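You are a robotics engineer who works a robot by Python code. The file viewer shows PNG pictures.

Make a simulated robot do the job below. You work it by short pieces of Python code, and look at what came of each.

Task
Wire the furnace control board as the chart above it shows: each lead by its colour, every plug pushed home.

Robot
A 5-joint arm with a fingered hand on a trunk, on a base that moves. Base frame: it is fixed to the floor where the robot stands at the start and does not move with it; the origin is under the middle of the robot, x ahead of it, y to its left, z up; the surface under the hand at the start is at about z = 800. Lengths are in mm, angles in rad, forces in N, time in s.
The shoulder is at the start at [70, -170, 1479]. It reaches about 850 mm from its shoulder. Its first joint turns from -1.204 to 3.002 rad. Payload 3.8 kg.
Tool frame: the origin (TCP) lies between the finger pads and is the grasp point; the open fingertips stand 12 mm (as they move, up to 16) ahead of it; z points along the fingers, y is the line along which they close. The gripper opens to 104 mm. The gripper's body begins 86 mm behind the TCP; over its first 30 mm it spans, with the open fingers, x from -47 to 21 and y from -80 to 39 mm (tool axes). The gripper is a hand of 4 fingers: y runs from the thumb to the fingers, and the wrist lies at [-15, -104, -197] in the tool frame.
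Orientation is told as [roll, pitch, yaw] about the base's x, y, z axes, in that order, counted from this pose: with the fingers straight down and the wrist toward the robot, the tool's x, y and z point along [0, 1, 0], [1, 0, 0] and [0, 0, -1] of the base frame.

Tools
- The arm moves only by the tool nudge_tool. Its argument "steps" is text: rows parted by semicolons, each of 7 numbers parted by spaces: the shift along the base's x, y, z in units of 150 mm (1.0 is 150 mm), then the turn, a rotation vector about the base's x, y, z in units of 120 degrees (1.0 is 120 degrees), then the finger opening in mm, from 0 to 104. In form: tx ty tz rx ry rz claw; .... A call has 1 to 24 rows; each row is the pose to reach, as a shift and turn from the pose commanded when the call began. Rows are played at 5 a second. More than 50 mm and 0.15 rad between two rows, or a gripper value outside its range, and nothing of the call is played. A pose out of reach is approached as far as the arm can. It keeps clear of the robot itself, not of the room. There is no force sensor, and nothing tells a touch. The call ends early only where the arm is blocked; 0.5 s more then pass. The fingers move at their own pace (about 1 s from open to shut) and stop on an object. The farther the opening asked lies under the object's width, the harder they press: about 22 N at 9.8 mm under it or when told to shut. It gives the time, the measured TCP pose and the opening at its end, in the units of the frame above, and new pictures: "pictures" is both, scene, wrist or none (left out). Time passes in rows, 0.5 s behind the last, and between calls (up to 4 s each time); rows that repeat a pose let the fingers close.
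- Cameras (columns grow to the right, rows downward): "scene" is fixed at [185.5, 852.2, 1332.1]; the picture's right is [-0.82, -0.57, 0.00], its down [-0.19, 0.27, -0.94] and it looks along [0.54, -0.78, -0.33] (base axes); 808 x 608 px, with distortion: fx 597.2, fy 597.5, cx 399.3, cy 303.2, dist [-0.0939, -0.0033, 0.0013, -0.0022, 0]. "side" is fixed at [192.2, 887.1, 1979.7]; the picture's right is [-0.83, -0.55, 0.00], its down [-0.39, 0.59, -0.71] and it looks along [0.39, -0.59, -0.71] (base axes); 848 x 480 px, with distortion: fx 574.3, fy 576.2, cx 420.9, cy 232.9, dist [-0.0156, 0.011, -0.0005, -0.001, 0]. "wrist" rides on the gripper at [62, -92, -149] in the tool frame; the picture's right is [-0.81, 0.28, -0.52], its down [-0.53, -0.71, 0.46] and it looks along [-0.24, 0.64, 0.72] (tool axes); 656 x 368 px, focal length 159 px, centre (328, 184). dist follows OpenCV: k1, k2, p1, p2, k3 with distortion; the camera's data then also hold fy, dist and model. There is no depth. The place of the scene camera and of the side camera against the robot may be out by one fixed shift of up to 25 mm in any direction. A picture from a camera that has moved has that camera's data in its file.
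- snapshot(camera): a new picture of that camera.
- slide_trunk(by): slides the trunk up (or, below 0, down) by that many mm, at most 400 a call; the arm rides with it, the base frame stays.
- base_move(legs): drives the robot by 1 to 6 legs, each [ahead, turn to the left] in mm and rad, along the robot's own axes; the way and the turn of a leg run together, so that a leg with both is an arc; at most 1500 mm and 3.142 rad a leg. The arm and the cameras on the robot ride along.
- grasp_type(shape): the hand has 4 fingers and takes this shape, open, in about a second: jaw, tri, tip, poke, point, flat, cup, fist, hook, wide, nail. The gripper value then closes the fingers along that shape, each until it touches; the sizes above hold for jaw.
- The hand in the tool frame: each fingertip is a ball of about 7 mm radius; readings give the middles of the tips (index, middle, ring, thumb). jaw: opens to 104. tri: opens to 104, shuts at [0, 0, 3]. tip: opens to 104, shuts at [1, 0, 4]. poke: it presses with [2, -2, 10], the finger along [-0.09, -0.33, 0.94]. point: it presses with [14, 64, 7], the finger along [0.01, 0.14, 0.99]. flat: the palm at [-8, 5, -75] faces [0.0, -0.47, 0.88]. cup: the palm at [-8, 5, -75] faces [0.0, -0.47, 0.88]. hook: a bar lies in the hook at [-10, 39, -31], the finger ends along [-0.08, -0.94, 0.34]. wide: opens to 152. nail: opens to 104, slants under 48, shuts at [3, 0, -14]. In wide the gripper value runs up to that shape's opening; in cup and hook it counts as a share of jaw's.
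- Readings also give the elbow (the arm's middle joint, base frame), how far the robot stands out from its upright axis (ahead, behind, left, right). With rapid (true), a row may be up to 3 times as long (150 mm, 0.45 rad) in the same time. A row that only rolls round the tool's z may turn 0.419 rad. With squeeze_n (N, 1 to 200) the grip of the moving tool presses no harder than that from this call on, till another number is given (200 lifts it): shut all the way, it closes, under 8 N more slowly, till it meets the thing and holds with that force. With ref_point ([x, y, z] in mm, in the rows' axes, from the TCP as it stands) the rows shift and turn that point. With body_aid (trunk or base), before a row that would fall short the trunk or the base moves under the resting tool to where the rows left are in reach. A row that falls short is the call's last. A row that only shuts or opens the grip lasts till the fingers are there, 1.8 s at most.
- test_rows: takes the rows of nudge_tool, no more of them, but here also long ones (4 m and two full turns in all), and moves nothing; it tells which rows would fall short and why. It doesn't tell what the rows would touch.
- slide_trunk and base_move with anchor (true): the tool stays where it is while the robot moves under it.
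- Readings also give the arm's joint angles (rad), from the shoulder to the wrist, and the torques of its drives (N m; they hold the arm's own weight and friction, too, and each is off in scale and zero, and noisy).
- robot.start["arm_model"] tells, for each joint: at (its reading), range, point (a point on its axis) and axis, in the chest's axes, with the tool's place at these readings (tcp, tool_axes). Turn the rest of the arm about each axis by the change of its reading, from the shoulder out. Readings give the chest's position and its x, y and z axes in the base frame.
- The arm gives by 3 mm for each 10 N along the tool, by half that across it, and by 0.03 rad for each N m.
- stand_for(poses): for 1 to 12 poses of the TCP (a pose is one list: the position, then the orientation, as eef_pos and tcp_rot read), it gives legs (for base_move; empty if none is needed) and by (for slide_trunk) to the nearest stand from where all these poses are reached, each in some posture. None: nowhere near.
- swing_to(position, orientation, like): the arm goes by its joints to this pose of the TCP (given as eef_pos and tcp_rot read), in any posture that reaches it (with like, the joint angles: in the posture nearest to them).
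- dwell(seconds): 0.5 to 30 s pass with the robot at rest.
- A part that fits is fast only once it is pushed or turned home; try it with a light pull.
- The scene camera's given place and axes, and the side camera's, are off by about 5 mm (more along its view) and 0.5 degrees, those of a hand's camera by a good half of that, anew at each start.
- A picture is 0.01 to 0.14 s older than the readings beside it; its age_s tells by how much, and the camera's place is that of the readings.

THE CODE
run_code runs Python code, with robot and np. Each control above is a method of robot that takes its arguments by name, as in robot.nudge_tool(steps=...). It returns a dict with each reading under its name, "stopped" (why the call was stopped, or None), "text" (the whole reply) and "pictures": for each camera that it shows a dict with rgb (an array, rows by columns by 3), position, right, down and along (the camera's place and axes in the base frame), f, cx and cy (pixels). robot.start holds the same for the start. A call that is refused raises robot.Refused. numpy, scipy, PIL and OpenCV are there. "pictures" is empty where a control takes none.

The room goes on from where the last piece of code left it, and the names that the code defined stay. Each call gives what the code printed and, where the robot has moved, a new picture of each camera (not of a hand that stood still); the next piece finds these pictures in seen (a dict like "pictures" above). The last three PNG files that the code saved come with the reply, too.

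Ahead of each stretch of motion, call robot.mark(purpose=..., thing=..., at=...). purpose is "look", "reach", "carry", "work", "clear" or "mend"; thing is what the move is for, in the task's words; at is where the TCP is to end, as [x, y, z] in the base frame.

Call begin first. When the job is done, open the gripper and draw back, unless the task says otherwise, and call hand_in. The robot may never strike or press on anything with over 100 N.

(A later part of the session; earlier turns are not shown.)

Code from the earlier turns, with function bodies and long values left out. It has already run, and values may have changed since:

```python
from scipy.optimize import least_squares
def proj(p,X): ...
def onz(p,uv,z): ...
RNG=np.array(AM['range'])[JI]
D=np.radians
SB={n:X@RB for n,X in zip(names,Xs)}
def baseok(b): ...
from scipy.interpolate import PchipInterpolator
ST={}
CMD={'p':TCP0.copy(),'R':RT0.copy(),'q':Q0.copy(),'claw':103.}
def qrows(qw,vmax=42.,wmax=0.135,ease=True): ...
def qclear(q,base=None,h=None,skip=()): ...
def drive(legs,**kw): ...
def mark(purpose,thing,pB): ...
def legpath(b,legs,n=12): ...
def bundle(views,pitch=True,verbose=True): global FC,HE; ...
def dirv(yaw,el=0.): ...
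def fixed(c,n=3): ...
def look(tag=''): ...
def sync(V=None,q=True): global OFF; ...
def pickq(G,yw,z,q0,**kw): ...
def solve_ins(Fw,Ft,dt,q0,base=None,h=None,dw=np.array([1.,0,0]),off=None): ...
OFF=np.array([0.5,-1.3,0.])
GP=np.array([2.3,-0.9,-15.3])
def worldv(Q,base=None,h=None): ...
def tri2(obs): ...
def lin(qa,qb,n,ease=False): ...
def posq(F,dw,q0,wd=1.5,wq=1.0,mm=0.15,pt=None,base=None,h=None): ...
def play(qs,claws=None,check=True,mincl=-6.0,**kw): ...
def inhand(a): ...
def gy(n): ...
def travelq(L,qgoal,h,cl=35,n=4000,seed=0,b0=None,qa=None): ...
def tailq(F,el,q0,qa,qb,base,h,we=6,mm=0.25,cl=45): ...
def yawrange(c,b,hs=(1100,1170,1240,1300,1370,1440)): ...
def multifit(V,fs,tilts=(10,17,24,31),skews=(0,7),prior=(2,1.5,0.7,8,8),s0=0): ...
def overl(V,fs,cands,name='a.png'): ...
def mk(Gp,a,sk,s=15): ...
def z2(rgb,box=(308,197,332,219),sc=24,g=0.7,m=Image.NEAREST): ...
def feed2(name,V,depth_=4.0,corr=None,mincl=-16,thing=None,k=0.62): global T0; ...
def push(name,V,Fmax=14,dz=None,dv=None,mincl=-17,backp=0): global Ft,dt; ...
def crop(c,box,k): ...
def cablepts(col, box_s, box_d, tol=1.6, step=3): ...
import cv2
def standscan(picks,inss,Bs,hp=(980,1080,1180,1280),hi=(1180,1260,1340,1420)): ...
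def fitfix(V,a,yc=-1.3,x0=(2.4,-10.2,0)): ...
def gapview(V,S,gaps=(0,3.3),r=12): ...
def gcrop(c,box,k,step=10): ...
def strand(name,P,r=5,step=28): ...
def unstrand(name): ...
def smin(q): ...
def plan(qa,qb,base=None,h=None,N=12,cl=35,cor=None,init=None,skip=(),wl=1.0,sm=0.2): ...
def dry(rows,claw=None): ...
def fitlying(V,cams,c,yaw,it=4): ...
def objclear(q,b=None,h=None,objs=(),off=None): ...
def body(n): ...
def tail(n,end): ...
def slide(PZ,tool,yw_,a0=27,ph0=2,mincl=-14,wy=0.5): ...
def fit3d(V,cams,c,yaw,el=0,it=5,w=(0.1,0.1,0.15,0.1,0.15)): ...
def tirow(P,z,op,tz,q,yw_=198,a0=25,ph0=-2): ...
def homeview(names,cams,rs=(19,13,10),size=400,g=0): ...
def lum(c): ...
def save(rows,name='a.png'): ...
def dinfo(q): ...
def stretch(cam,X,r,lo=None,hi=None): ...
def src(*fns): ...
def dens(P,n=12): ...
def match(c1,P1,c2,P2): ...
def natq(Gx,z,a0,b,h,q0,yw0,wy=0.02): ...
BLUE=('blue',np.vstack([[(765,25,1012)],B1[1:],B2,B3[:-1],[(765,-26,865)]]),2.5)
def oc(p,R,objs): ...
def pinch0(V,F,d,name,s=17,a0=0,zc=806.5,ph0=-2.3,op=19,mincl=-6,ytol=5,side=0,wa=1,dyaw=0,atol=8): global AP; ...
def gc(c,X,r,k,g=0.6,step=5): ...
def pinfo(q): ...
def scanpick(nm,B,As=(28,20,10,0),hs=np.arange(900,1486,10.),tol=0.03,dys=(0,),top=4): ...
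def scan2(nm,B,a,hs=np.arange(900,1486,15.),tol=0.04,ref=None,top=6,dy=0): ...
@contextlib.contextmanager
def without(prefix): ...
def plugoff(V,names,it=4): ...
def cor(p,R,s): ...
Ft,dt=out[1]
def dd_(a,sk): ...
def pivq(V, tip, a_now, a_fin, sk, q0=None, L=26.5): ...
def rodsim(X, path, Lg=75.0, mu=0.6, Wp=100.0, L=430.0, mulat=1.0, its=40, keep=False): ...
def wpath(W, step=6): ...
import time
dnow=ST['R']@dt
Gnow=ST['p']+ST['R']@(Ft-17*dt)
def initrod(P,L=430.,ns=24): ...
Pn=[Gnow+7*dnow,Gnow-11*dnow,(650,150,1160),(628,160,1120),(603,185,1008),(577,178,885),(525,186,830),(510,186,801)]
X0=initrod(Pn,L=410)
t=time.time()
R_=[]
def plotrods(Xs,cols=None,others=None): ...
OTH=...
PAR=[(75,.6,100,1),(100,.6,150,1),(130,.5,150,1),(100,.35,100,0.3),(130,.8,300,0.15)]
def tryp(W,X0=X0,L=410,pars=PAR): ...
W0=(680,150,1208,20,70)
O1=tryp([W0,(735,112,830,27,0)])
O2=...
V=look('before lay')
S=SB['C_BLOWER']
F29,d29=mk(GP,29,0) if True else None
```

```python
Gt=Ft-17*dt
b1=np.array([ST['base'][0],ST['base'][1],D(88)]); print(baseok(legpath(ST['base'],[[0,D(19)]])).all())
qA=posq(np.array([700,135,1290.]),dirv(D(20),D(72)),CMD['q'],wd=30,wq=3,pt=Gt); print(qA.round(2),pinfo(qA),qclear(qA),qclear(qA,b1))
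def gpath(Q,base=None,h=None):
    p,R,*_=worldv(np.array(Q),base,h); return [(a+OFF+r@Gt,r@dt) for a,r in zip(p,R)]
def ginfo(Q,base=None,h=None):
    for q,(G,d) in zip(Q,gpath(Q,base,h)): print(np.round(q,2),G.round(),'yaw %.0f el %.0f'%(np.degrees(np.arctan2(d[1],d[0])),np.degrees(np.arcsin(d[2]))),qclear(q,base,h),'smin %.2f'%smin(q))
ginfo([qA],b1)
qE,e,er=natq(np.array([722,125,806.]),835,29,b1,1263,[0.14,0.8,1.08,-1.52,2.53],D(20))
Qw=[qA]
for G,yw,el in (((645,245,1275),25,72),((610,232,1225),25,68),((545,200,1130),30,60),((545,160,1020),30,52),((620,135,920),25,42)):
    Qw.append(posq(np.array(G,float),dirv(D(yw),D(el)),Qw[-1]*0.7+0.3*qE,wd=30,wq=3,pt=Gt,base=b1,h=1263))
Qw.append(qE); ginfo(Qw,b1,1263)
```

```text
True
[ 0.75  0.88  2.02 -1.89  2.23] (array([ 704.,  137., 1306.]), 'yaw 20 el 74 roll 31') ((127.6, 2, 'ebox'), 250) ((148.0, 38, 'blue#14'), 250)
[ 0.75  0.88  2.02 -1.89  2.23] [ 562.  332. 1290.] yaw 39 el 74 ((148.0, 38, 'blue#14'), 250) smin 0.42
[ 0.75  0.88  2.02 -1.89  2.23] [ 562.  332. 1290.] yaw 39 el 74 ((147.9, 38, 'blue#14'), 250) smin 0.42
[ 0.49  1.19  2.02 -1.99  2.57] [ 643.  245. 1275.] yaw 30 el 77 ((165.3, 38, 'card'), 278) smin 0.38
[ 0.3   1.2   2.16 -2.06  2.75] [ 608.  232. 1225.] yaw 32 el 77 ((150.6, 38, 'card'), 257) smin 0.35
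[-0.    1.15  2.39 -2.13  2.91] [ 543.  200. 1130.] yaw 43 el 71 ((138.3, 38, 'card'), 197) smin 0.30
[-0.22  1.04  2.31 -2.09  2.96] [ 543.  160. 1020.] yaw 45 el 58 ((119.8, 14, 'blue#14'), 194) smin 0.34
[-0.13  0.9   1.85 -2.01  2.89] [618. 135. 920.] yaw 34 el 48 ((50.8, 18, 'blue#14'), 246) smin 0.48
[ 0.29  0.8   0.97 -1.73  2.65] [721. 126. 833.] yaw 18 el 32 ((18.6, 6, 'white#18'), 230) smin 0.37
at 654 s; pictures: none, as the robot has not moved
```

```python
def rodsim(X,path,Lg=75.,mu=0.6,Wp=100.,L=430.,mulat=1.0,ky=None,its=40,keep=False,formed=False):
    n=len(X); ns=n-4; l=np.r_[18.,np.full(ns,L/ns),27.,10.]; EI=Lg**3
    w=np.r_[0,0,np.full(ns-1,L/ns),Wp*0.5,Wp*0.45,Wp*0.05]; r=np.r_[6,6,np.full(ns-1,2.),6.3,6.3,2.]
    B=np.zeros((n-2,n)); kk=np.zeros(n-2)
    for i in range(1,n-1):
        k=EI/(L/ns)*(2 if i in(1,n-3) else 30 if i==n-2 else 1); B[i-1,i-1]=1/l[i-1];B[i-1,i]=-1/l[i-1]-1/l[i];B[i-1,i+1]=1/l[i]; B[i-1]*=np.sqrt(k); kk[i-1]=np.sqrt(k)
    KB=np.kron(B.T@B,np.eye(3)); ks=3000.; kc=200.; X=X.copy(); out=[]; ar=np.arange(n); k0=(B@X if formed and ky else np.zeros((n-2,3))); k0[-1]=0
    un=lambda a:a/np.linalg.norm(a,axis=1)[:,None]; tg=un(X[2:]-X[:-2])
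    for G,d in path:
        X0=X.copy(); d=d/np.linalg.norm(d); new=np.array([G+7*d,G-11*d]); X[2:]+=np.outer(np.linspace(1,0,n-2)**2,new[1]-X[1])*(X[2:,2:3]>812); X[:2]=new
        for it in range(its):
            if ky:
                t2=un(X[2:]-X[:-2]); ax=np.cross(tg,t2); k0=k0+np.cross(ax,k0); k0-=t2*(k0*t2).sum(1)[:,None]; tg=t2
                if it%4==3:
                    el_=B@X-k0; m_=np.linalg.norm(el_,axis=1)+1e-9; ey=ky*(L/ns)*EI/(L/ns)/kk; f_=np.maximum(1-ey/m_,0); f_[-1]=0; k0=k0+el_*f_[:,None]
            e=np.diff(X,axis=0); le=np.linalg.norm(e,axis=1); t=e/le[:,None]; g=B.T@(B@X-k0); H=KB.copy()
            T=ks*(le-l); f=T[:,None]*t; g[1:]+=f; g[:-1]-=f; g[:,2]+=w
            tt=t[:,:,None]*t[:,None,:]; Ke=ks*tt+(np.maximum(T,0)/le)[:,None,None]*(np.eye(3)-tt); H4=H.reshape(n,3,n,3)
            H4[ar[:-1],:,ar[:-1],:]+=Ke;H4[ar[1:],:,ar[1:],:]+=Ke;H4[ar[:-1],:,ar[1:],:]-=Ke;H4[ar[1:],:,ar[:-1],:]-=Ke
            pen=799.2+r-X[:,2]; on=(pen>0)&(X[:,0]>372)&(pen<15); N=kc*pen*on; g[:,2]-=N; H4[ar,2,ar,2]+=kc*on
            Nl=N if it==0 else 0.7*Nl+0.3*np.minimum(N,400); Nl=np.minimum(Nl,400)
            dx=(X-X0)[:,:2]; A=np.tile(np.eye(2),(n,1,1)); a=t[-2,:2]/max(np.linalg.norm(t[-2,:2]),1e-6); A[-3:]=np.outer(a,a)+mulat**2*(np.eye(2)-np.outer(a,a))
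            Ad=np.einsum('nij,nj->ni',A,dx); kf=mu*Nl/np.sqrt((dx*Ad).sum(1)+0.05**2); g[:,:2]+=kf[:,None]*Ad; H4[ar,:2,ar,:2]+=kf[:,None,None]*A
            s=np.linalg.solve(H[6:,6:]+np.eye(3*n-6)*0.02,-g.ravel()[6:]).reshape(-1,3); m=np.abs(s).max(); X[2:]+=s*min(1,3/m)
            if m<0.01 and it>4: break
        if keep: out.append(X.copy())
    return np.array(out) if keep else X
PAR=[(50,.6,100,1,None),(75,.6,100,0.3,None),(100,.6,150,0.15,None),(130,.5,150,0.3,1/150),(160,.6,150,0.1,1/400),(110,.8,80,0.05,1/120)]
def dens(P,step=6):
    G=np.array([p[0] for p in P]); d=np.array([p[1] for p in P]); s=np.r_[0,np.cumsum(np.linalg.norm(np.diff(np.c_[G,d*60],axis=0),axis=1)+1e-3)]; t=np.linspace(0,s[-1],int(s[-1]/step)+2)
    return list(zip(PchipInterpolator(s,G)(t),PchipInterpolator(s,d)(t)))
def tryP(P,X0=X0,L=410,pars=None,formed=False):
    p=dens(P); O=[rodsim(X0,[p[0]]*3+p,Lg,mu,Wp,L=L,mulat=ml,ky=ky,keep=True,formed=formed) for Lg,mu,Wp,ml,ky in (pars or PAR)]
    print([(*o[-1,-2,:2].round().astype(int).tolist(),int(np.degrees(np.arctan2(*(o[-1,-2]-o[-1,-3])[[1,0]]))),int(o[:,:,0].min())) for o in O]); return O
P0=gpath([CMD['q'],qA])+gpath([qA],np.r_[b1[:2],D(78)],1263)
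O1=tryP(P0+gpath(Qw,b1,1263))
Qw2=[qA]
for G,yw,el in (((650,255,1280),25,72),((615,245,1225),25,68),((530,225,1140),20,60),((500,170,1040),20,52),((560,130,940),20,42),((650,120,870),20,36)):
    Qw2.append(posq(np.array(G,float),dirv(D(yw),D(el)),Qw2[-1]*0.7+0.3*qE,wd=30,wq=3,pt=Gt,base=b1,h=1263))
Qw2.append(qE); ginfo(Qw2,b1,1263)
O2=tryP(P0+gpath(Qw2,b1,1263))
save([[plotrods([o[-1] for o in O1])],[plotrods([o[-1] for o in O2])],[plotrods(list(O2[3][50::10]))]])
```

```text
[(624, 235, 17, 479), (572, 292, 49, 461), (351, 276, 127, 345), (447, 290, 105, 424), (631, 228, 105, 480), (481, 299, 93, 437)]
[ 0.75  0.88  2.02 -1.89  2.23] [ 562.  332. 1290.] yaw 39 el 74 ((147.9, 38, 'blue#14'), 250) smin 0.42
[ 0.55  1.16  1.97 -1.96  2.52] [ 648.  255. 1280.] yaw 29 el 76 ((162.5, 38, 'blue#14'), 280) smin 0.38
[ 0.35  1.16  2.12 -2.02  2.7 ] [ 613.  245. 1225.] yaw 30 el 76 ((152.6, 38, 'blue#14'), 263) smin 0.36
[ 0.09  1.07  2.39 -2.07  2.9 ] [ 528.  225. 1140.] yaw 24 el 71 ((132.4, 38, 'blue#14'), 197) smin 0.30
[-0.17  0.98  2.46 -2.11  2.99] [ 498.  170. 1039.] yaw 34 el 60 ((123.9, 38, 'items'), 158) smin 0.30
[-0.24  0.9   2.12 -2.08  2.97] [558. 130. 940.] yaw 35 el 50 ((63.5, 2, 'blue#14'), 214) smin 0.43
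[-0.    0.81  1.54 -1.98  2.85] [648. 119. 870.] yaw 25 el 41 ((39.6, 18, 'blue#13'), 237) smin 0.49
[ 0.29  0.8   0.97 -1.73  2.65] [721. 126. 833.] yaw 18 el 32 ((18.6, 6, 'white#18'), 230) smin 0.37
[(627, 245, 9, 444), (554, 335, 56, 428), (353, 333, 134, 345), (418, 319, 113, 400), (624, 245, 114, 460), (445, 333, 103, 411)]
at 654 s; pictures: a.png
```

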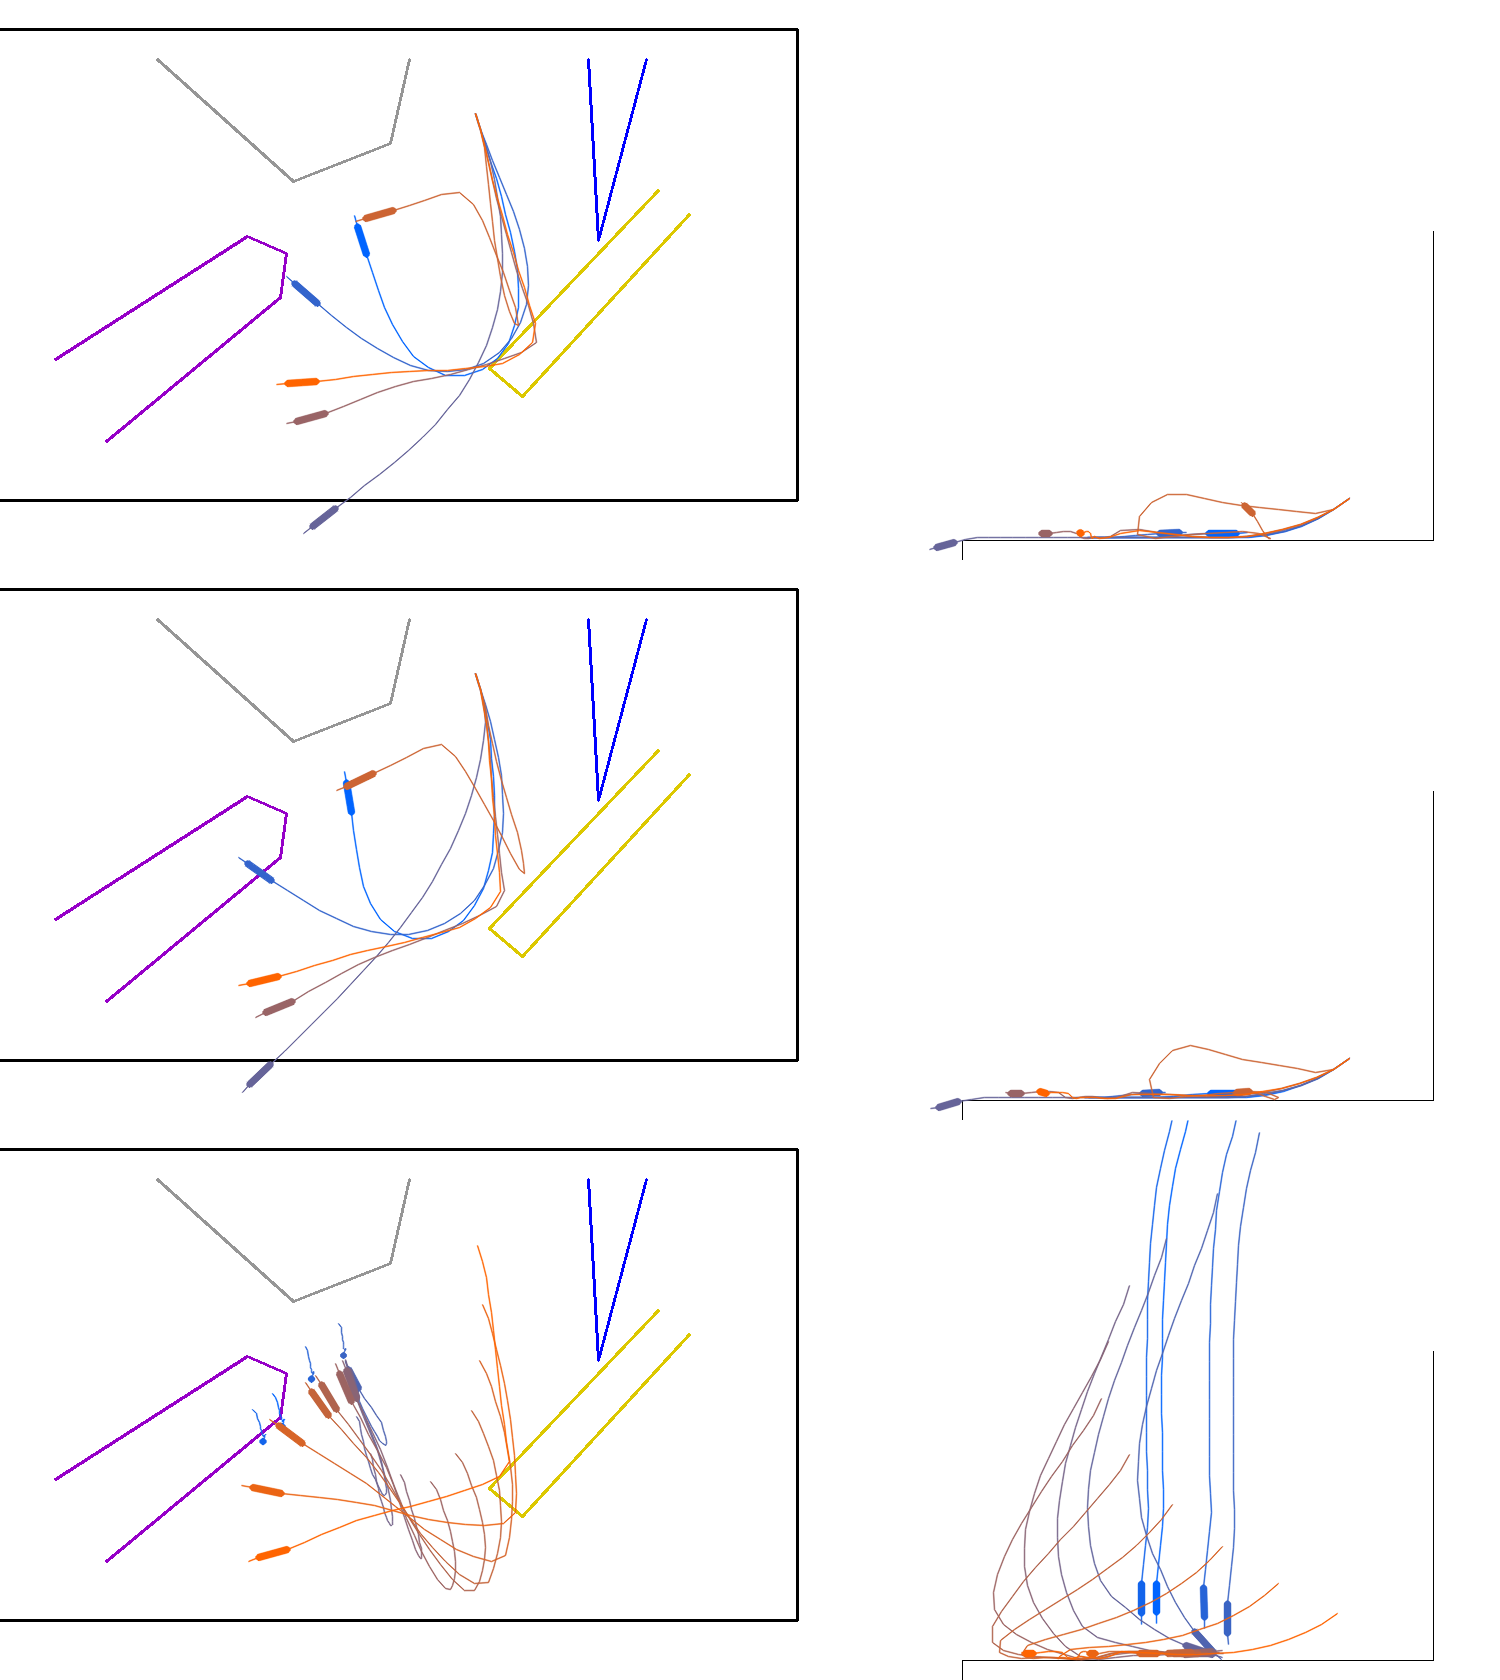

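```python
qA=posq(np.array([678,135,1282.]),dirv(D(20),D(72)),CMD['q'],wd=30,wq=3,pt=Gt)
mark('mend','pink lead: lay it down for a fresh grip',(722,125,825))
play(lin(CMD['q'],qA,7,True),squeeze_n=18)
drive([[0,D(19)]])
V=look('turned'); sync(V)
fs=[fixed('scene',3),fixed('side',3)]
def both(name='a.png',b0=(280,120,600,560),b1=(300,110,620,440),k=2.5):
    global fs
    fs=[fixed('scene',3),fixed('side',3)]
    a,b=gcrop(fs[0],b0,k,20),gcrop(fs[1],b1,k,20); H=max(a.shape[0],b.shape[0]); pad=lambda x:np.pad(x,((0,H-x.shape[0]),(0,0),(0,0))); save([[pad(a),pad(b)]],name)
both(k=3); print(ST['tips'][[0,3]].tolist())
```

```text
t 655.5 stop None | tcp [ 685.5  141.9 1277.3] meas-cmd [-2.7 -2.   2.3] [-0.004 -0.    -0.003] open 5.2 | base [  41.7 -181.3   69.1] h 1263.1 | q [ 0.695  0.88   2.115 -1.92   2.274] dq [ 0.005  0.001  0.005 -0.01  -0.002]
t 657.5 stop None | tcp [ 545.2  335.7 1278.4] meas-cmd [-2.  -1.1  3.4] [-0.001  0.003  0.   ] open 5.2 | base [  42.  -181.5   88.2] h 1263.1 | q [ 0.698  0.878  2.112 -1.918  2.271] dq [ 0.008 -0.001  0.002 -0.008 -0.005]
view 4 holes rms 0.08 dx [ 0.622 -1.974 -0.887 -0.001 -0.    -0.001] tcp [ 544.8  335.4 1276.9] vs reading [-0.3 -0.3 -1.5]
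[[3.3, 6.5, -14.3], [2.2, -11.1, -14.2]]
at 665 s; pictures: scene, wrist, side, a.png
```

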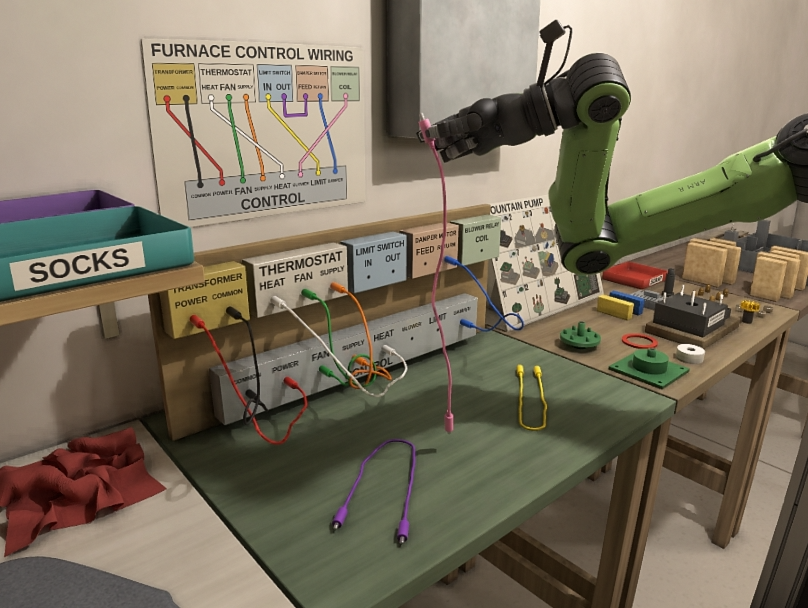

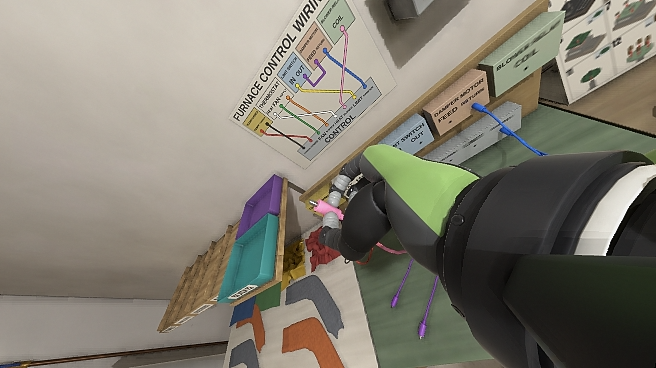

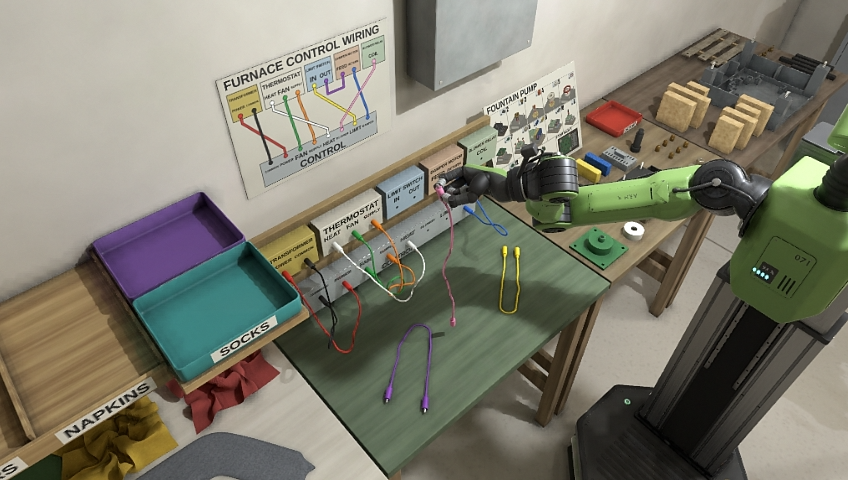

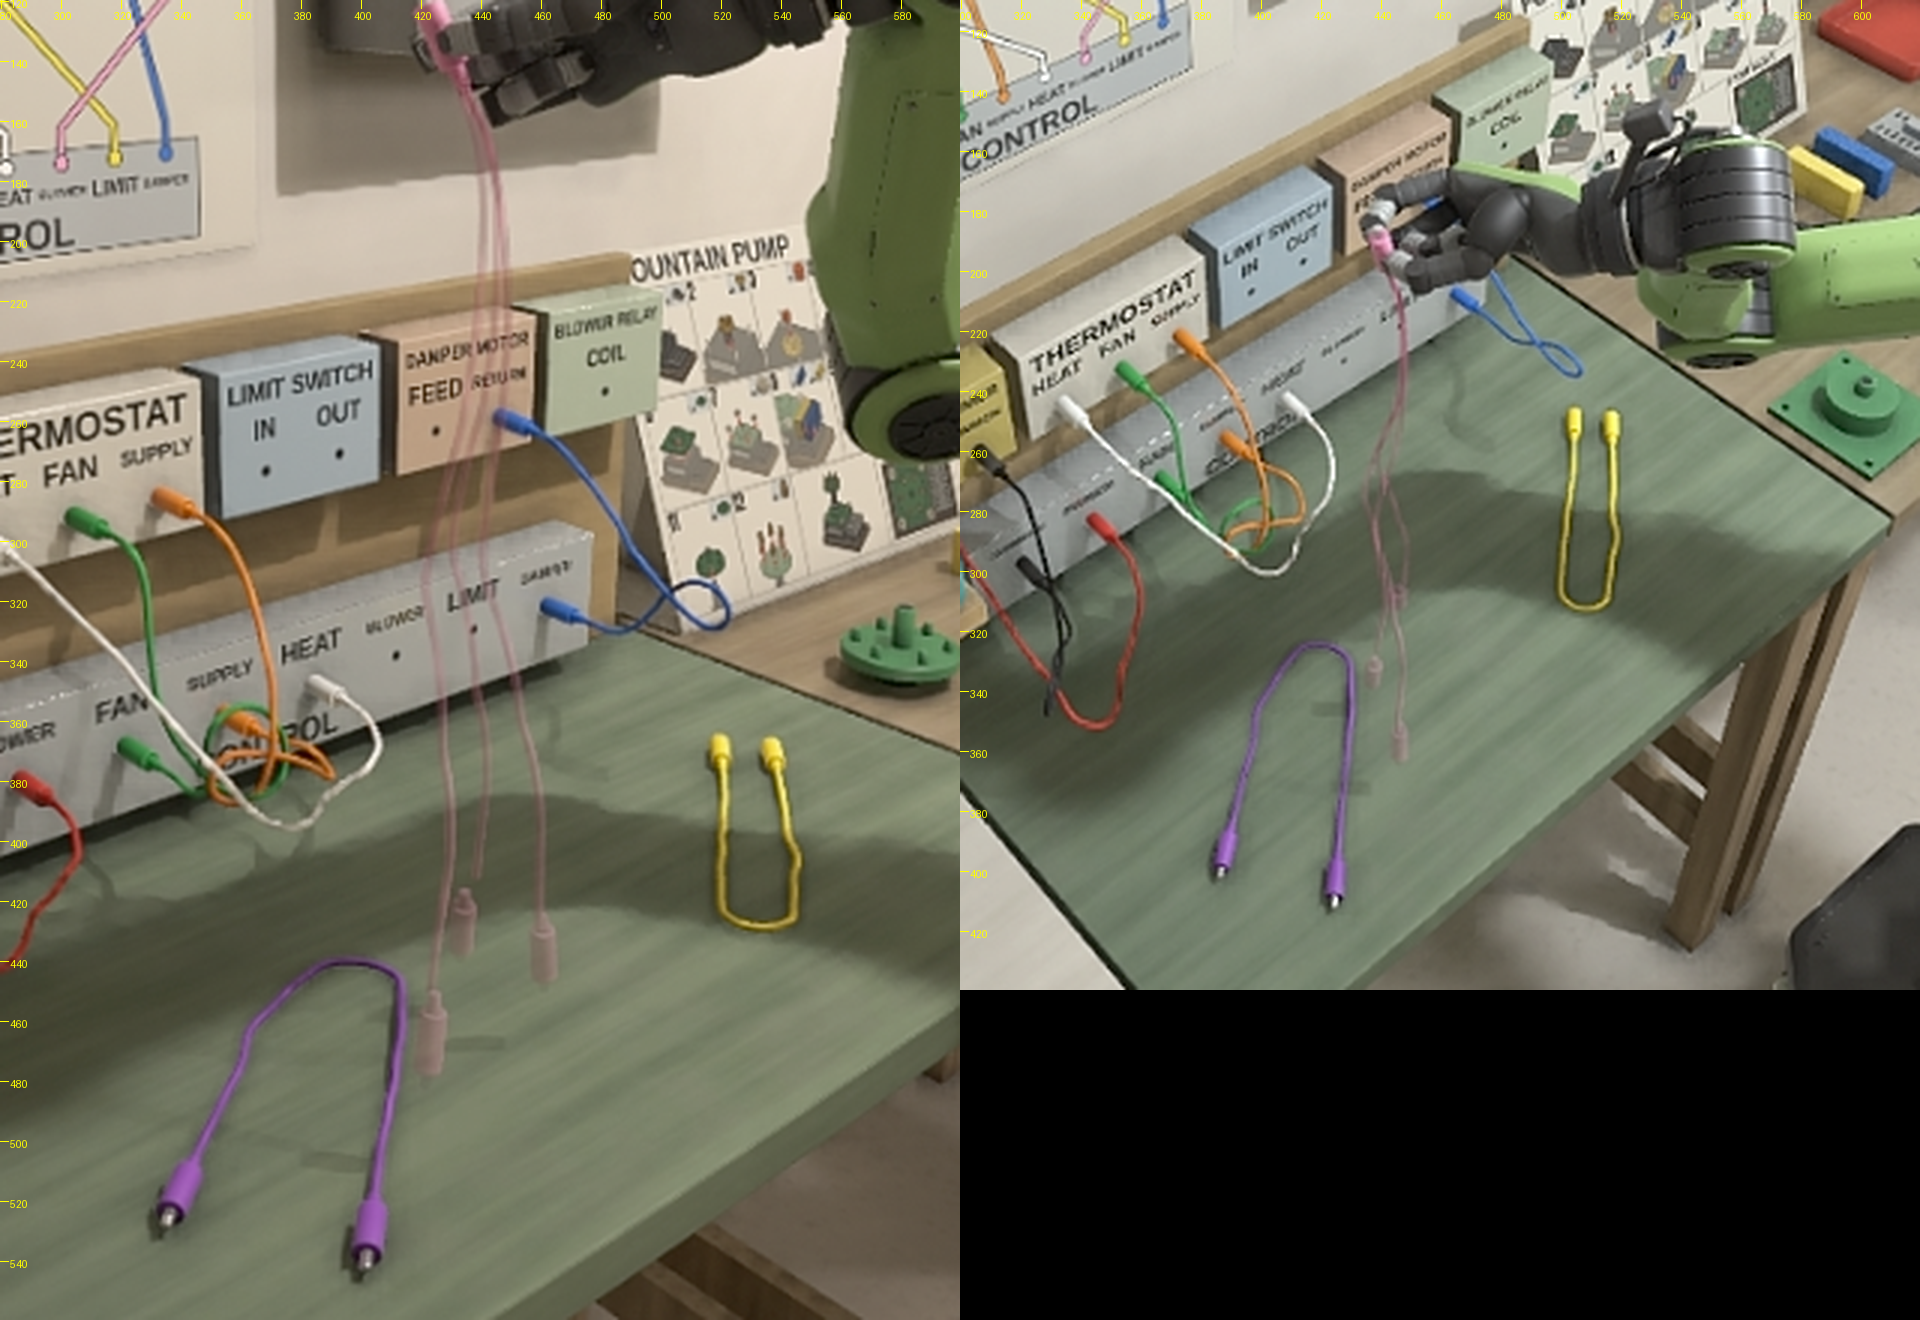

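```python
def snap(c):
    r=robot.snapshot(camera=c); pp=r['pictures'][c] if 'pictures' in r else r; p=dict(FC[c]); p.pop('_sp',None); p['rgb']=pp['rgb']; return p,r.get('time',r.get('t'))
def pinktip(p):
    im=p['rgb'].astype(int); m=(im[...,0]>150)&(im[...,0]-im[...,1]>45)&(im[...,2]>im[...,1]+5); m[:380]=0; m[:,:380]=0; m[:,520:]=0; m&=(im[...,0]>im[...,2]+20)
    y,x=np.nonzero(m); k=y>y.max()-12; return np.array([x[k].mean(),y[k].mean()])
out=[]
for i in range(10):
    p,t=snap('scene'); out.append((t,onz(p,pinktip(p),845)[0][:2].round().tolist()))
print(out)
```

```text
[(None, [550.0, 264.0]), (None, [462.0, 351.0]), (None, [521.0, 311.0]), (None, [503.0, 294.0]), (None, [483.0, 356.0]), (None, [540.0, 278.0]), (None, [471.0, 343.0]), (None, [524.0, 317.0]), (None, [504.0, 296.0]), (None, [482.0, 352.0])]
at 674 s; pictures: none, as the robot has not moved
```

```python
def wq(W,qstart,qend=None,wd=30):
    Q=[qstart]
    for G,yw,el in W: Q.append(posq(np.array(G,float),dirv(D(yw),D(el)),Q[-1] if qend is None else Q[-1]*0.7+0.3*qend,wd=wd,wq=3,pt=Gt))
    return Q
qE,e,er=pickq(np.array([722,125,806.]),D(18),835,np.array([0.29,0.8,0.97,-1.73,2.65]),a0=29,wa=2,wy=0.02)
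Qw=wq((((645,256,1272),25,72),((630,248,1245),25,70),((585,226,1195),25,66)),CMD['q'],qE); ginfo(Qw)
rows=lin(Qw[0],Qw[1],9,True)+list(qrows(Qw[1:],vmax=18))
play(rows); both(k=3)
```

```text
[ 0.7   0.88  2.11 -1.92  2.27] [ 540.  325. 1284.] yaw 39 el 75 ((141.2, 38, 'blue#14'), 245) smin 0.40
[ 0.52  1.16  1.99 -1.96  2.55] [ 645.  256. 1272.] yaw 28 el 76 ((160.8, 38, 'blue#14'), 279) smin 0.38
[ 0.41  1.18  2.06 -2.    2.64] [ 630.  249. 1245.] yaw 30 el 76 ((157.9, 38, 'blue#14'), 272) smin 0.37
[ 0.18  1.2   2.25 -2.08  2.85] [ 585.  227. 1195.] yaw 31 el 77 ((144.0, 38, 'card'), 241) smin 0.32
Traceback (most recent call last):
  File "code376", line 9, in <module>
    play(rows); both(k=3)
    ~~~~^^^^^^
  File "code117", line 8, in play
    return _play0(qs,claws,check,**kw)
  File "code14", line 41, in play
    if not t.startswith('every'): raise RuntimeError(t)
                                  ^^^^^^^^^^^^^^^^^^^^^
RuntimeError: would fall short: row 13, 14, 15, 16 (row 13: joint 4 at its end (1 is at the shoulder); short by 15.0 mm and 0.0 rad; no clear posture reaches the last pose from here; with body_aid the robot looks for a place from which the rows are in reach)
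fingertips at the last pose, as now bent (base frame): [[629.0, 61.0, 1195.0], [584.0, 44.0, 1197.0], [572.0, 41.0, 1184.0], [617.0, 77.0, 1198.0]]
at 679 s; pictures: scene, wrist, side
```

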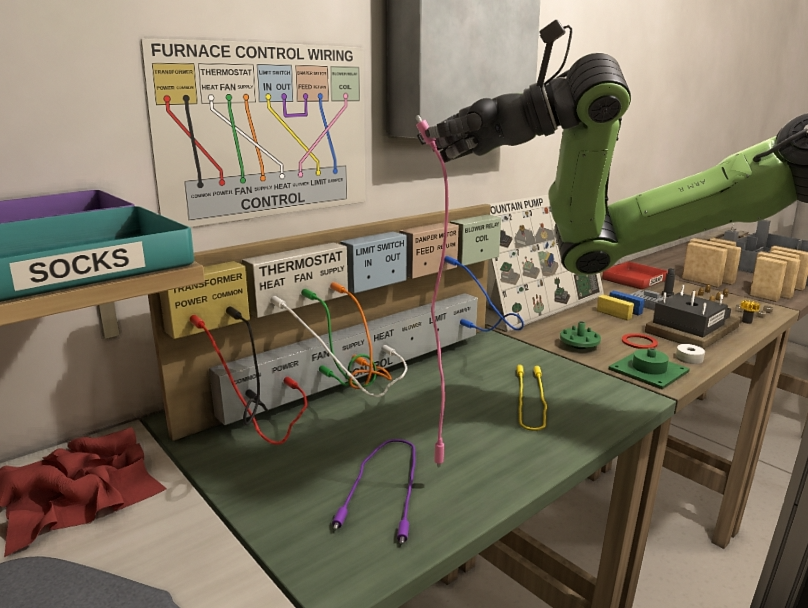

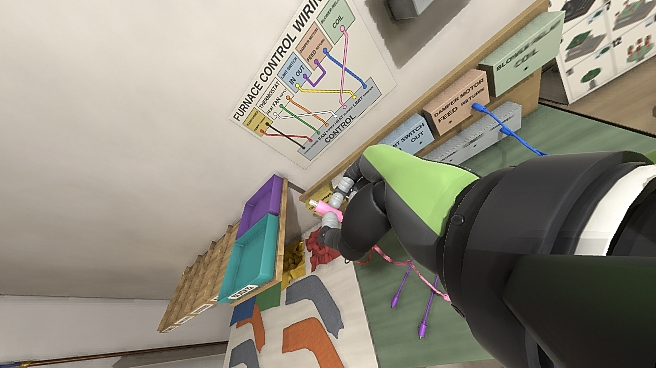

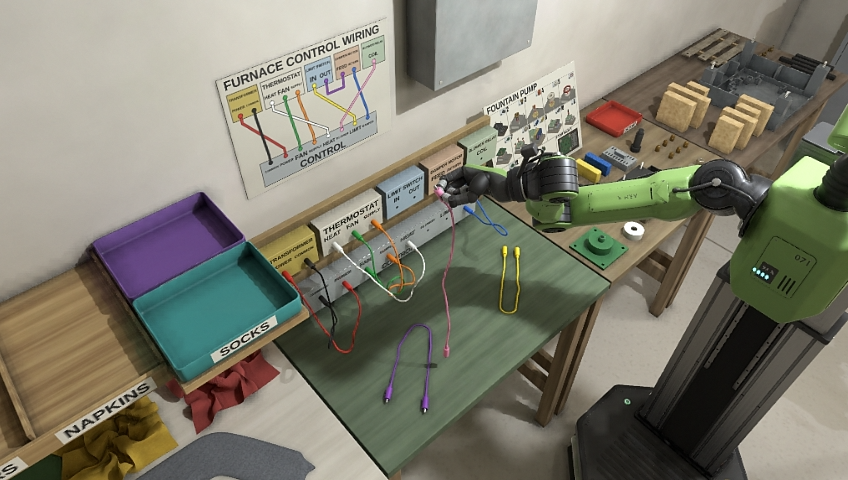

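```python
print(RNG.round(2).tolist())
def posb(F,dw,q0,wd=30,wq=3,mm=0.08,pt=None,base=None,h=None):
    pt=Gt if pt is None else pt
    def f(q):
        p,R,*_=worldv(q[None],base,h); p=p[0]+(OFF if base is None else 0);R=R[0]
        return np.r_[(p+R@pt-F),(R@dt-dw)*wd,(q-q0)*wq]
    return least_squares(f,np.clip(q0,RNG[:,0]+mm+1e-3,RNG[:,1]-mm-1e-3),bounds=(RNG[:,0]+mm,RNG[:,1]-mm)).x
def wq(W,qstart,qend=None,wd=30,**k):
    Q=[qstart]
    for G,yw,el in W: Q.append(posb(np.array(G,float),dirv(D(yw),D(el)),Q[-1] if qend is None else Q[-1]*0.7+0.3*qend,wd=wd,**k))
    return Q
Qw=wq((((645,256,1272),25,72),((630,248,1245),25,70),((585,226,1195),25,66),((545,200,1120),30,60),((548,160,1020),30,52),((620,135,920),25,42)),CMD['q'],qE)+[qE]; ginfo(Qw)
Xh=initrod([gpath([CMD['q']])[0][0]+[0,0,7],gpath([CMD['q']])[0][0]-[0,0,11],(510,310,1100),(508,310,826)],L=410)
O=tryP(gpath(Qw),X0=Xh,pars=[(50,.6,100,1,None),(50,.8,100,.05,None),(65,.8,100,0.05,None),(80,1.,100,0.05,None),(80,1.,40,0.05,None)]); save([[plotrods([o[-1] for o in O])]])
```

```text
[[-1.15, 2.97], [-0.4, 2.57], [0.03, 2.51], [-2.01, 2.01], [-3.0, 3.0]]
[ 0.7   0.88  2.11 -1.92  2.27] [ 540.  325. 1284.] yaw 39 el 75 ((141.2, 38, 'blue#14'), 245) smin 0.40
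[ 0.47  1.19  2.   -1.93  2.59] [ 645.  257. 1272.] yaw 31 el 79 ((164.1, 38, 'card'), 279) smin 0.36
[ 0.3   1.25  2.08 -1.93  2.77] [ 630.  249. 1245.] yaw 34 el 81 ((147.8, 38, 'card'), 272) smin 0.32
[-0.05  1.4   2.27 -1.93  2.92] [ 586.  234. 1194.] yaw 93 el 75 ((136.1, 38, 'card'), 238) smin 0.24
[-0.28  1.39  2.39 -1.93  2.92] [ 545.  212. 1115.] yaw 93 el 63 ((128.9, 38, 'card'), 193) smin 0.20
[-0.42  1.23  2.34 -1.93  2.92] [ 548.  164. 1017.] yaw 75 el 54 ((116.0, 14, 'blue#14'), 187) smin 0.24
[-0.21  0.94  1.89 -1.93  2.92] [620. 136. 919.] yaw 40 el 50 ((43.7, 18, 'blue#14'), 249) smin 0.45
[ 0.3   0.8   0.95 -1.73  2.65] [723. 127. 833.] yaw 18 el 32 ((17.4, 6, 'white#18'), 230) smin 0.36
poly len 468.0 rod 464.99999999999983
[(631, 247, 22, 493), (613, 272, 42, 494), (590, 284, 57, 497), (503, 305, 85, 495), (519, 298, 83, 499)]
at 679 s; pictures: a.png
```

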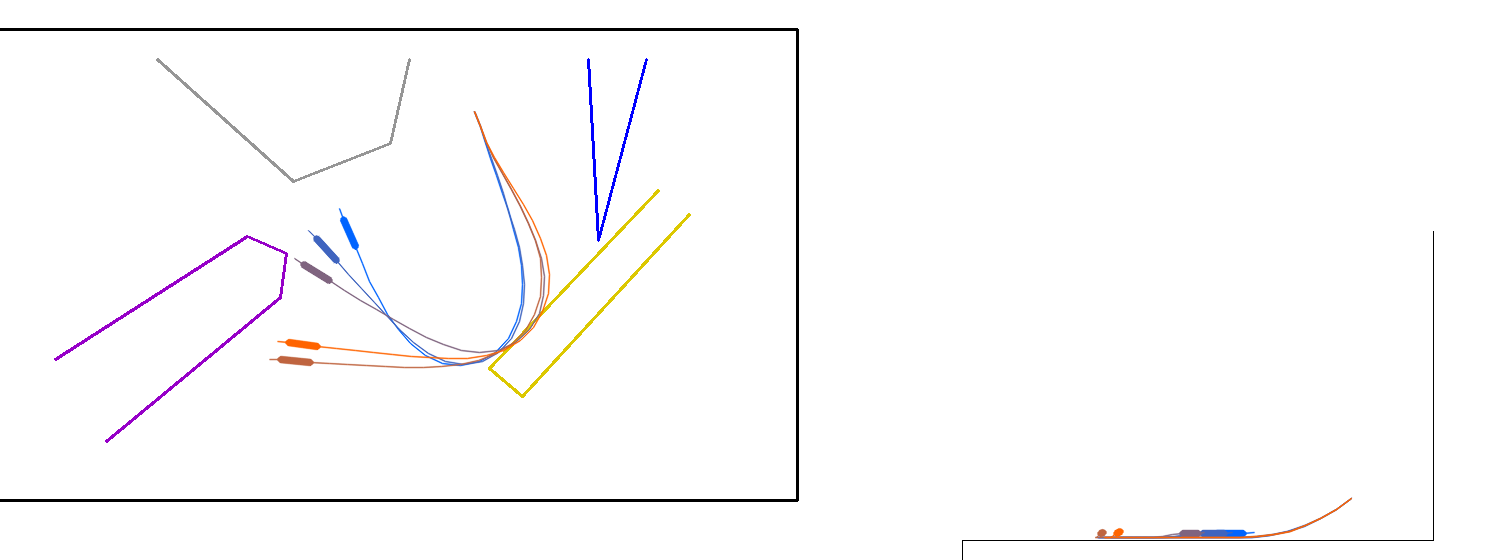

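```python
Qw=wq((((645,256,1272),25,72),((630,250,1245),25,70),((588,232,1195),25,66),((548,205,1120),30,60),((550,165,1020),30,52),((620,138,920),25,42)),CMD['q'],qE,mm=0.045)+[qE]; ginfo(Qw[2:])
rows=lin(Qw[0],Qw[1],9,True)+list(qrows(Qw[1:4],vmax=18))
play(rows); both(k=3)
```

```text
[ 0.37  1.2   2.07 -1.96  2.69] [ 630.  251. 1245.] yaw 31 el 78 ((156.2, 38, 'card'), 272) smin 0.35
[ 0.06  1.3   2.25 -1.96  2.96] [ 588.  234. 1194.] yaw 49 el 81 ((134.0, 38, 'card'), 243) smin 0.27
[-0.21  1.32  2.38 -1.96  2.96] [ 548.  210. 1118.] yaw 78 el 69 ((124.7, 38, 'card'), 197) smin 0.22
[-0.34  1.16  2.32 -1.96  2.96] [ 550.  168. 1018.] yaw 63 el 58 ((116.9, 17, 'blue#14'), 193) smin 0.27
[-0.16  0.91  1.86 -1.96  2.96] [620. 138. 919.] yaw 33 el 50 ((50.7, 18, 'blue#14'), 247) smin 0.47
[ 0.3   0.8   0.95 -1.73  2.65] [723. 127. 833.] yaw 18 el 32 ((17.4, 6, 'white#18'), 230) smin 0.36
t 687.7 stop None | tcp [ 596.7  243.8 1189.1] meas-cmd [-1.7  0.7  0.3] [0.005 0.002 0.004] open 4.5 | base [  41.7 -181.1   88.1] h 1263.1 | q [ 0.063  1.297  2.25  -1.962  2.957] dq [ 0.005 -0.001  0.001  0.     0.   ]
at 688 s; pictures: scene, wrist, side, a.png
```

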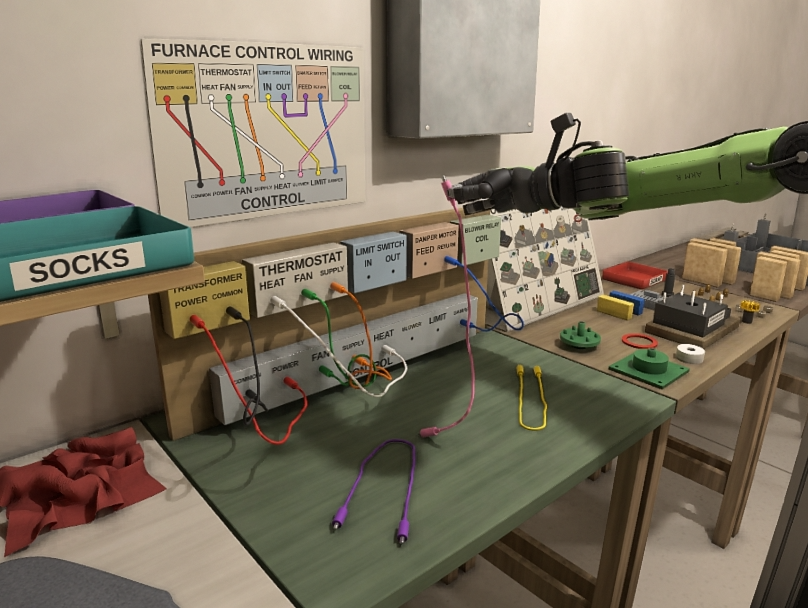

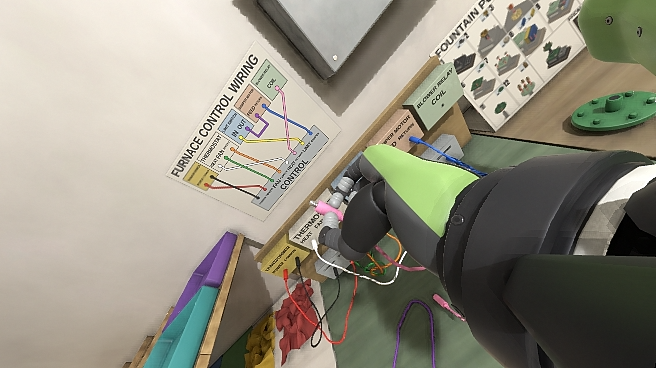

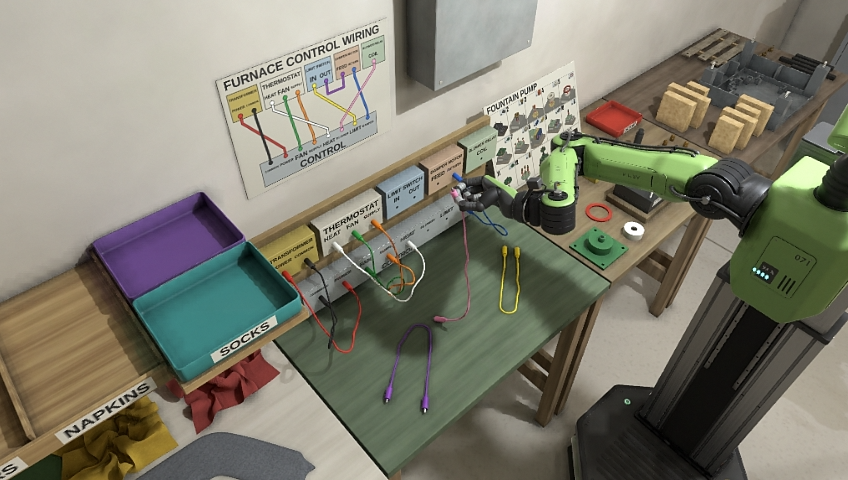

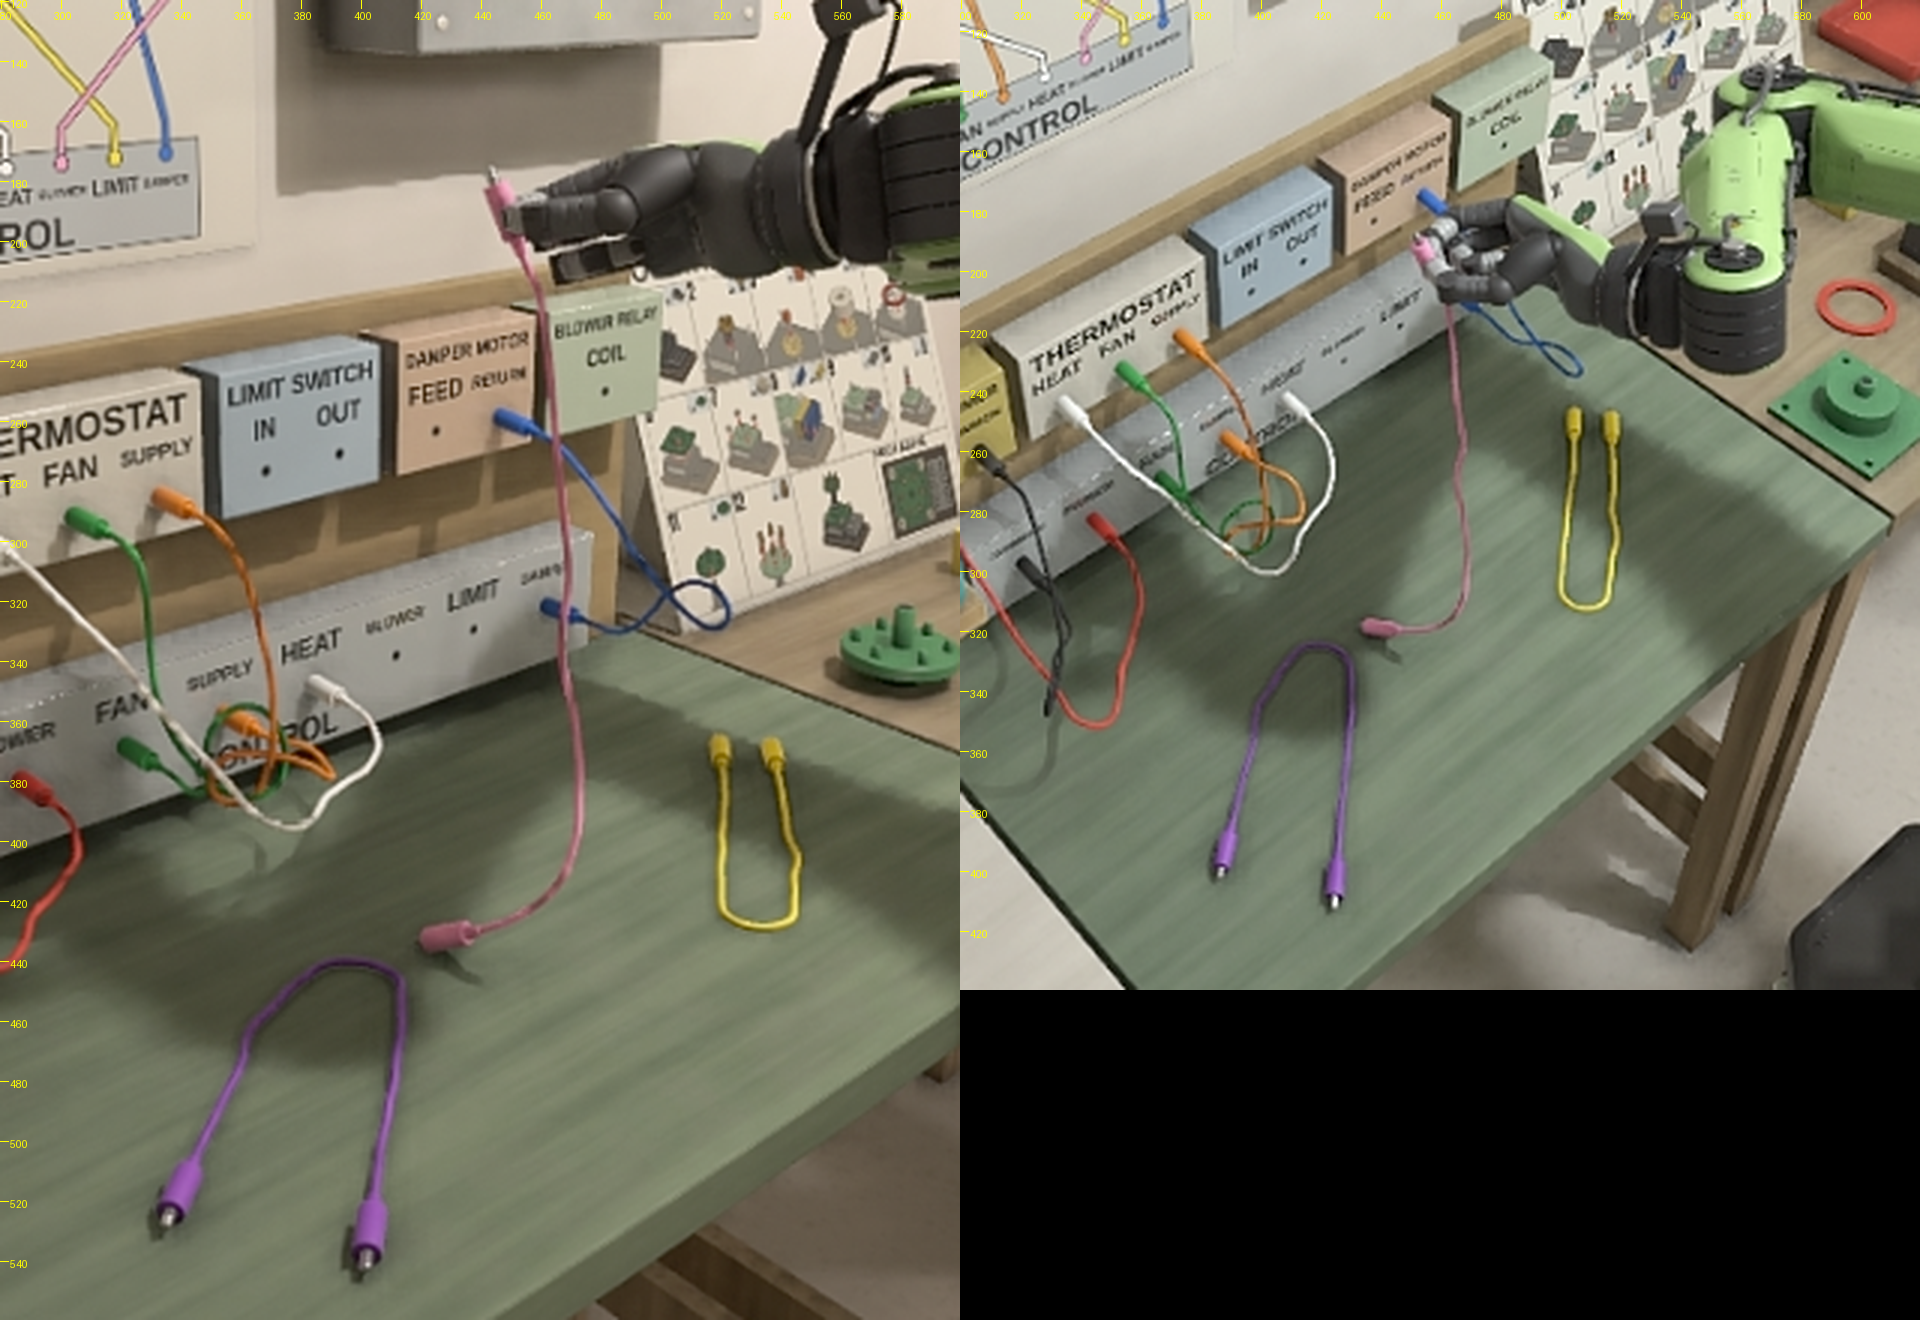

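```python
def trace(p,pts,n=80):
    pts=np.array(pts,float); s=np.r_[0,np.cumsum(np.linalg.norm(np.diff(pts,axis=0),axis=1))]; return PchipInterpolator(s,pts)(np.linspace(0,s[-1],n))
A=trace(fs[0],[(452,200),(459,217),(463,250),(467,300),(467,340),(471,370),(471,400),(466,415),(455,424),(438,430),(420,433)]); B_=trace(fs[1],[(462,212),(464,240),(467,258),(465,270),(468,290),(467,308),(462,317),(453,319),(446,319),(434,317)],200)
pts=[]
for a in A[8::6].tolist()+[A[-1]]:
    r=[tri2([(fs[0],np.array(a)),(fs[1],b)]) for b in B_[::2]]; i=np.argmin([np.linalg.norm(proj(fs[1],x[0])[0]-b) for x,b in zip(r,B_[::2])]); pts.append(r[i][0]); 
pts=np.array(pts); print(pts.round().tolist())
G0,d0=gpath([CMD['q']])[0]; Xc=initrod([G0+7*d0,G0-11*d0]+list(pts[2:])+[pts[-1]+(pts[-1]-pts[-2])/np.linalg.norm(pts[-1]-pts[-2])*10],L=410)
R_=[]
for Lg,Wp in ((50,100),(65,100),(80,100),(65,30),(80,30),(100,100),(80,300)):
    X=rodsim(Xc,[(G0,d0)]*10,Lg,1.0,Wp,L=410); R_.append(X); d=X[-2]-X[-3]; print(Lg,Wp,'plug el %.0f'%np.degrees(np.arcsin(d[2]/27)),'dist %.1f'%np.mean([np.linalg.norm(X-p,axis=1).min() for p in pts[2:]]))
save([[plotrods(R_+[pts],cols=[(255,0,0),(0,200,0),(0,0,255),(0,200,200),(200,0,200),(200,200,0),(120,120,120),(0,0,0)])]])
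```

```text
[[549.0, 251.0, 1153.0], [541.0, 254.0, 1126.0], [543.0, 246.0, 1094.0], [497.0, 290.0, 1084.0], [580.0, 198.0, 1010.0], [423.0, 366.0, 1067.0], [611.0, 157.0, 918.0], [554.0, 210.0, 918.0], [506.0, 261.0, 917.0], [528.0, 238.0, 865.0], [542.0, 253.0, 838.0], [572.0, 263.0, 816.0], [603.0, 271.0, 799.0]]
poly len 1213.0 rod 464.99999999999983
50 100 plug el -1 dist 66.7
65 100 plug el -9 dist 69.8
80 100 plug el -16 dist 68.1
65 30 plug el -11 dist 68.7
80 30 plug el -18 dist 67.6
100 100 plug el -22 dist 64.9
80 300 plug el -12 dist 68.6
at 688 s; pictures: a.png
```

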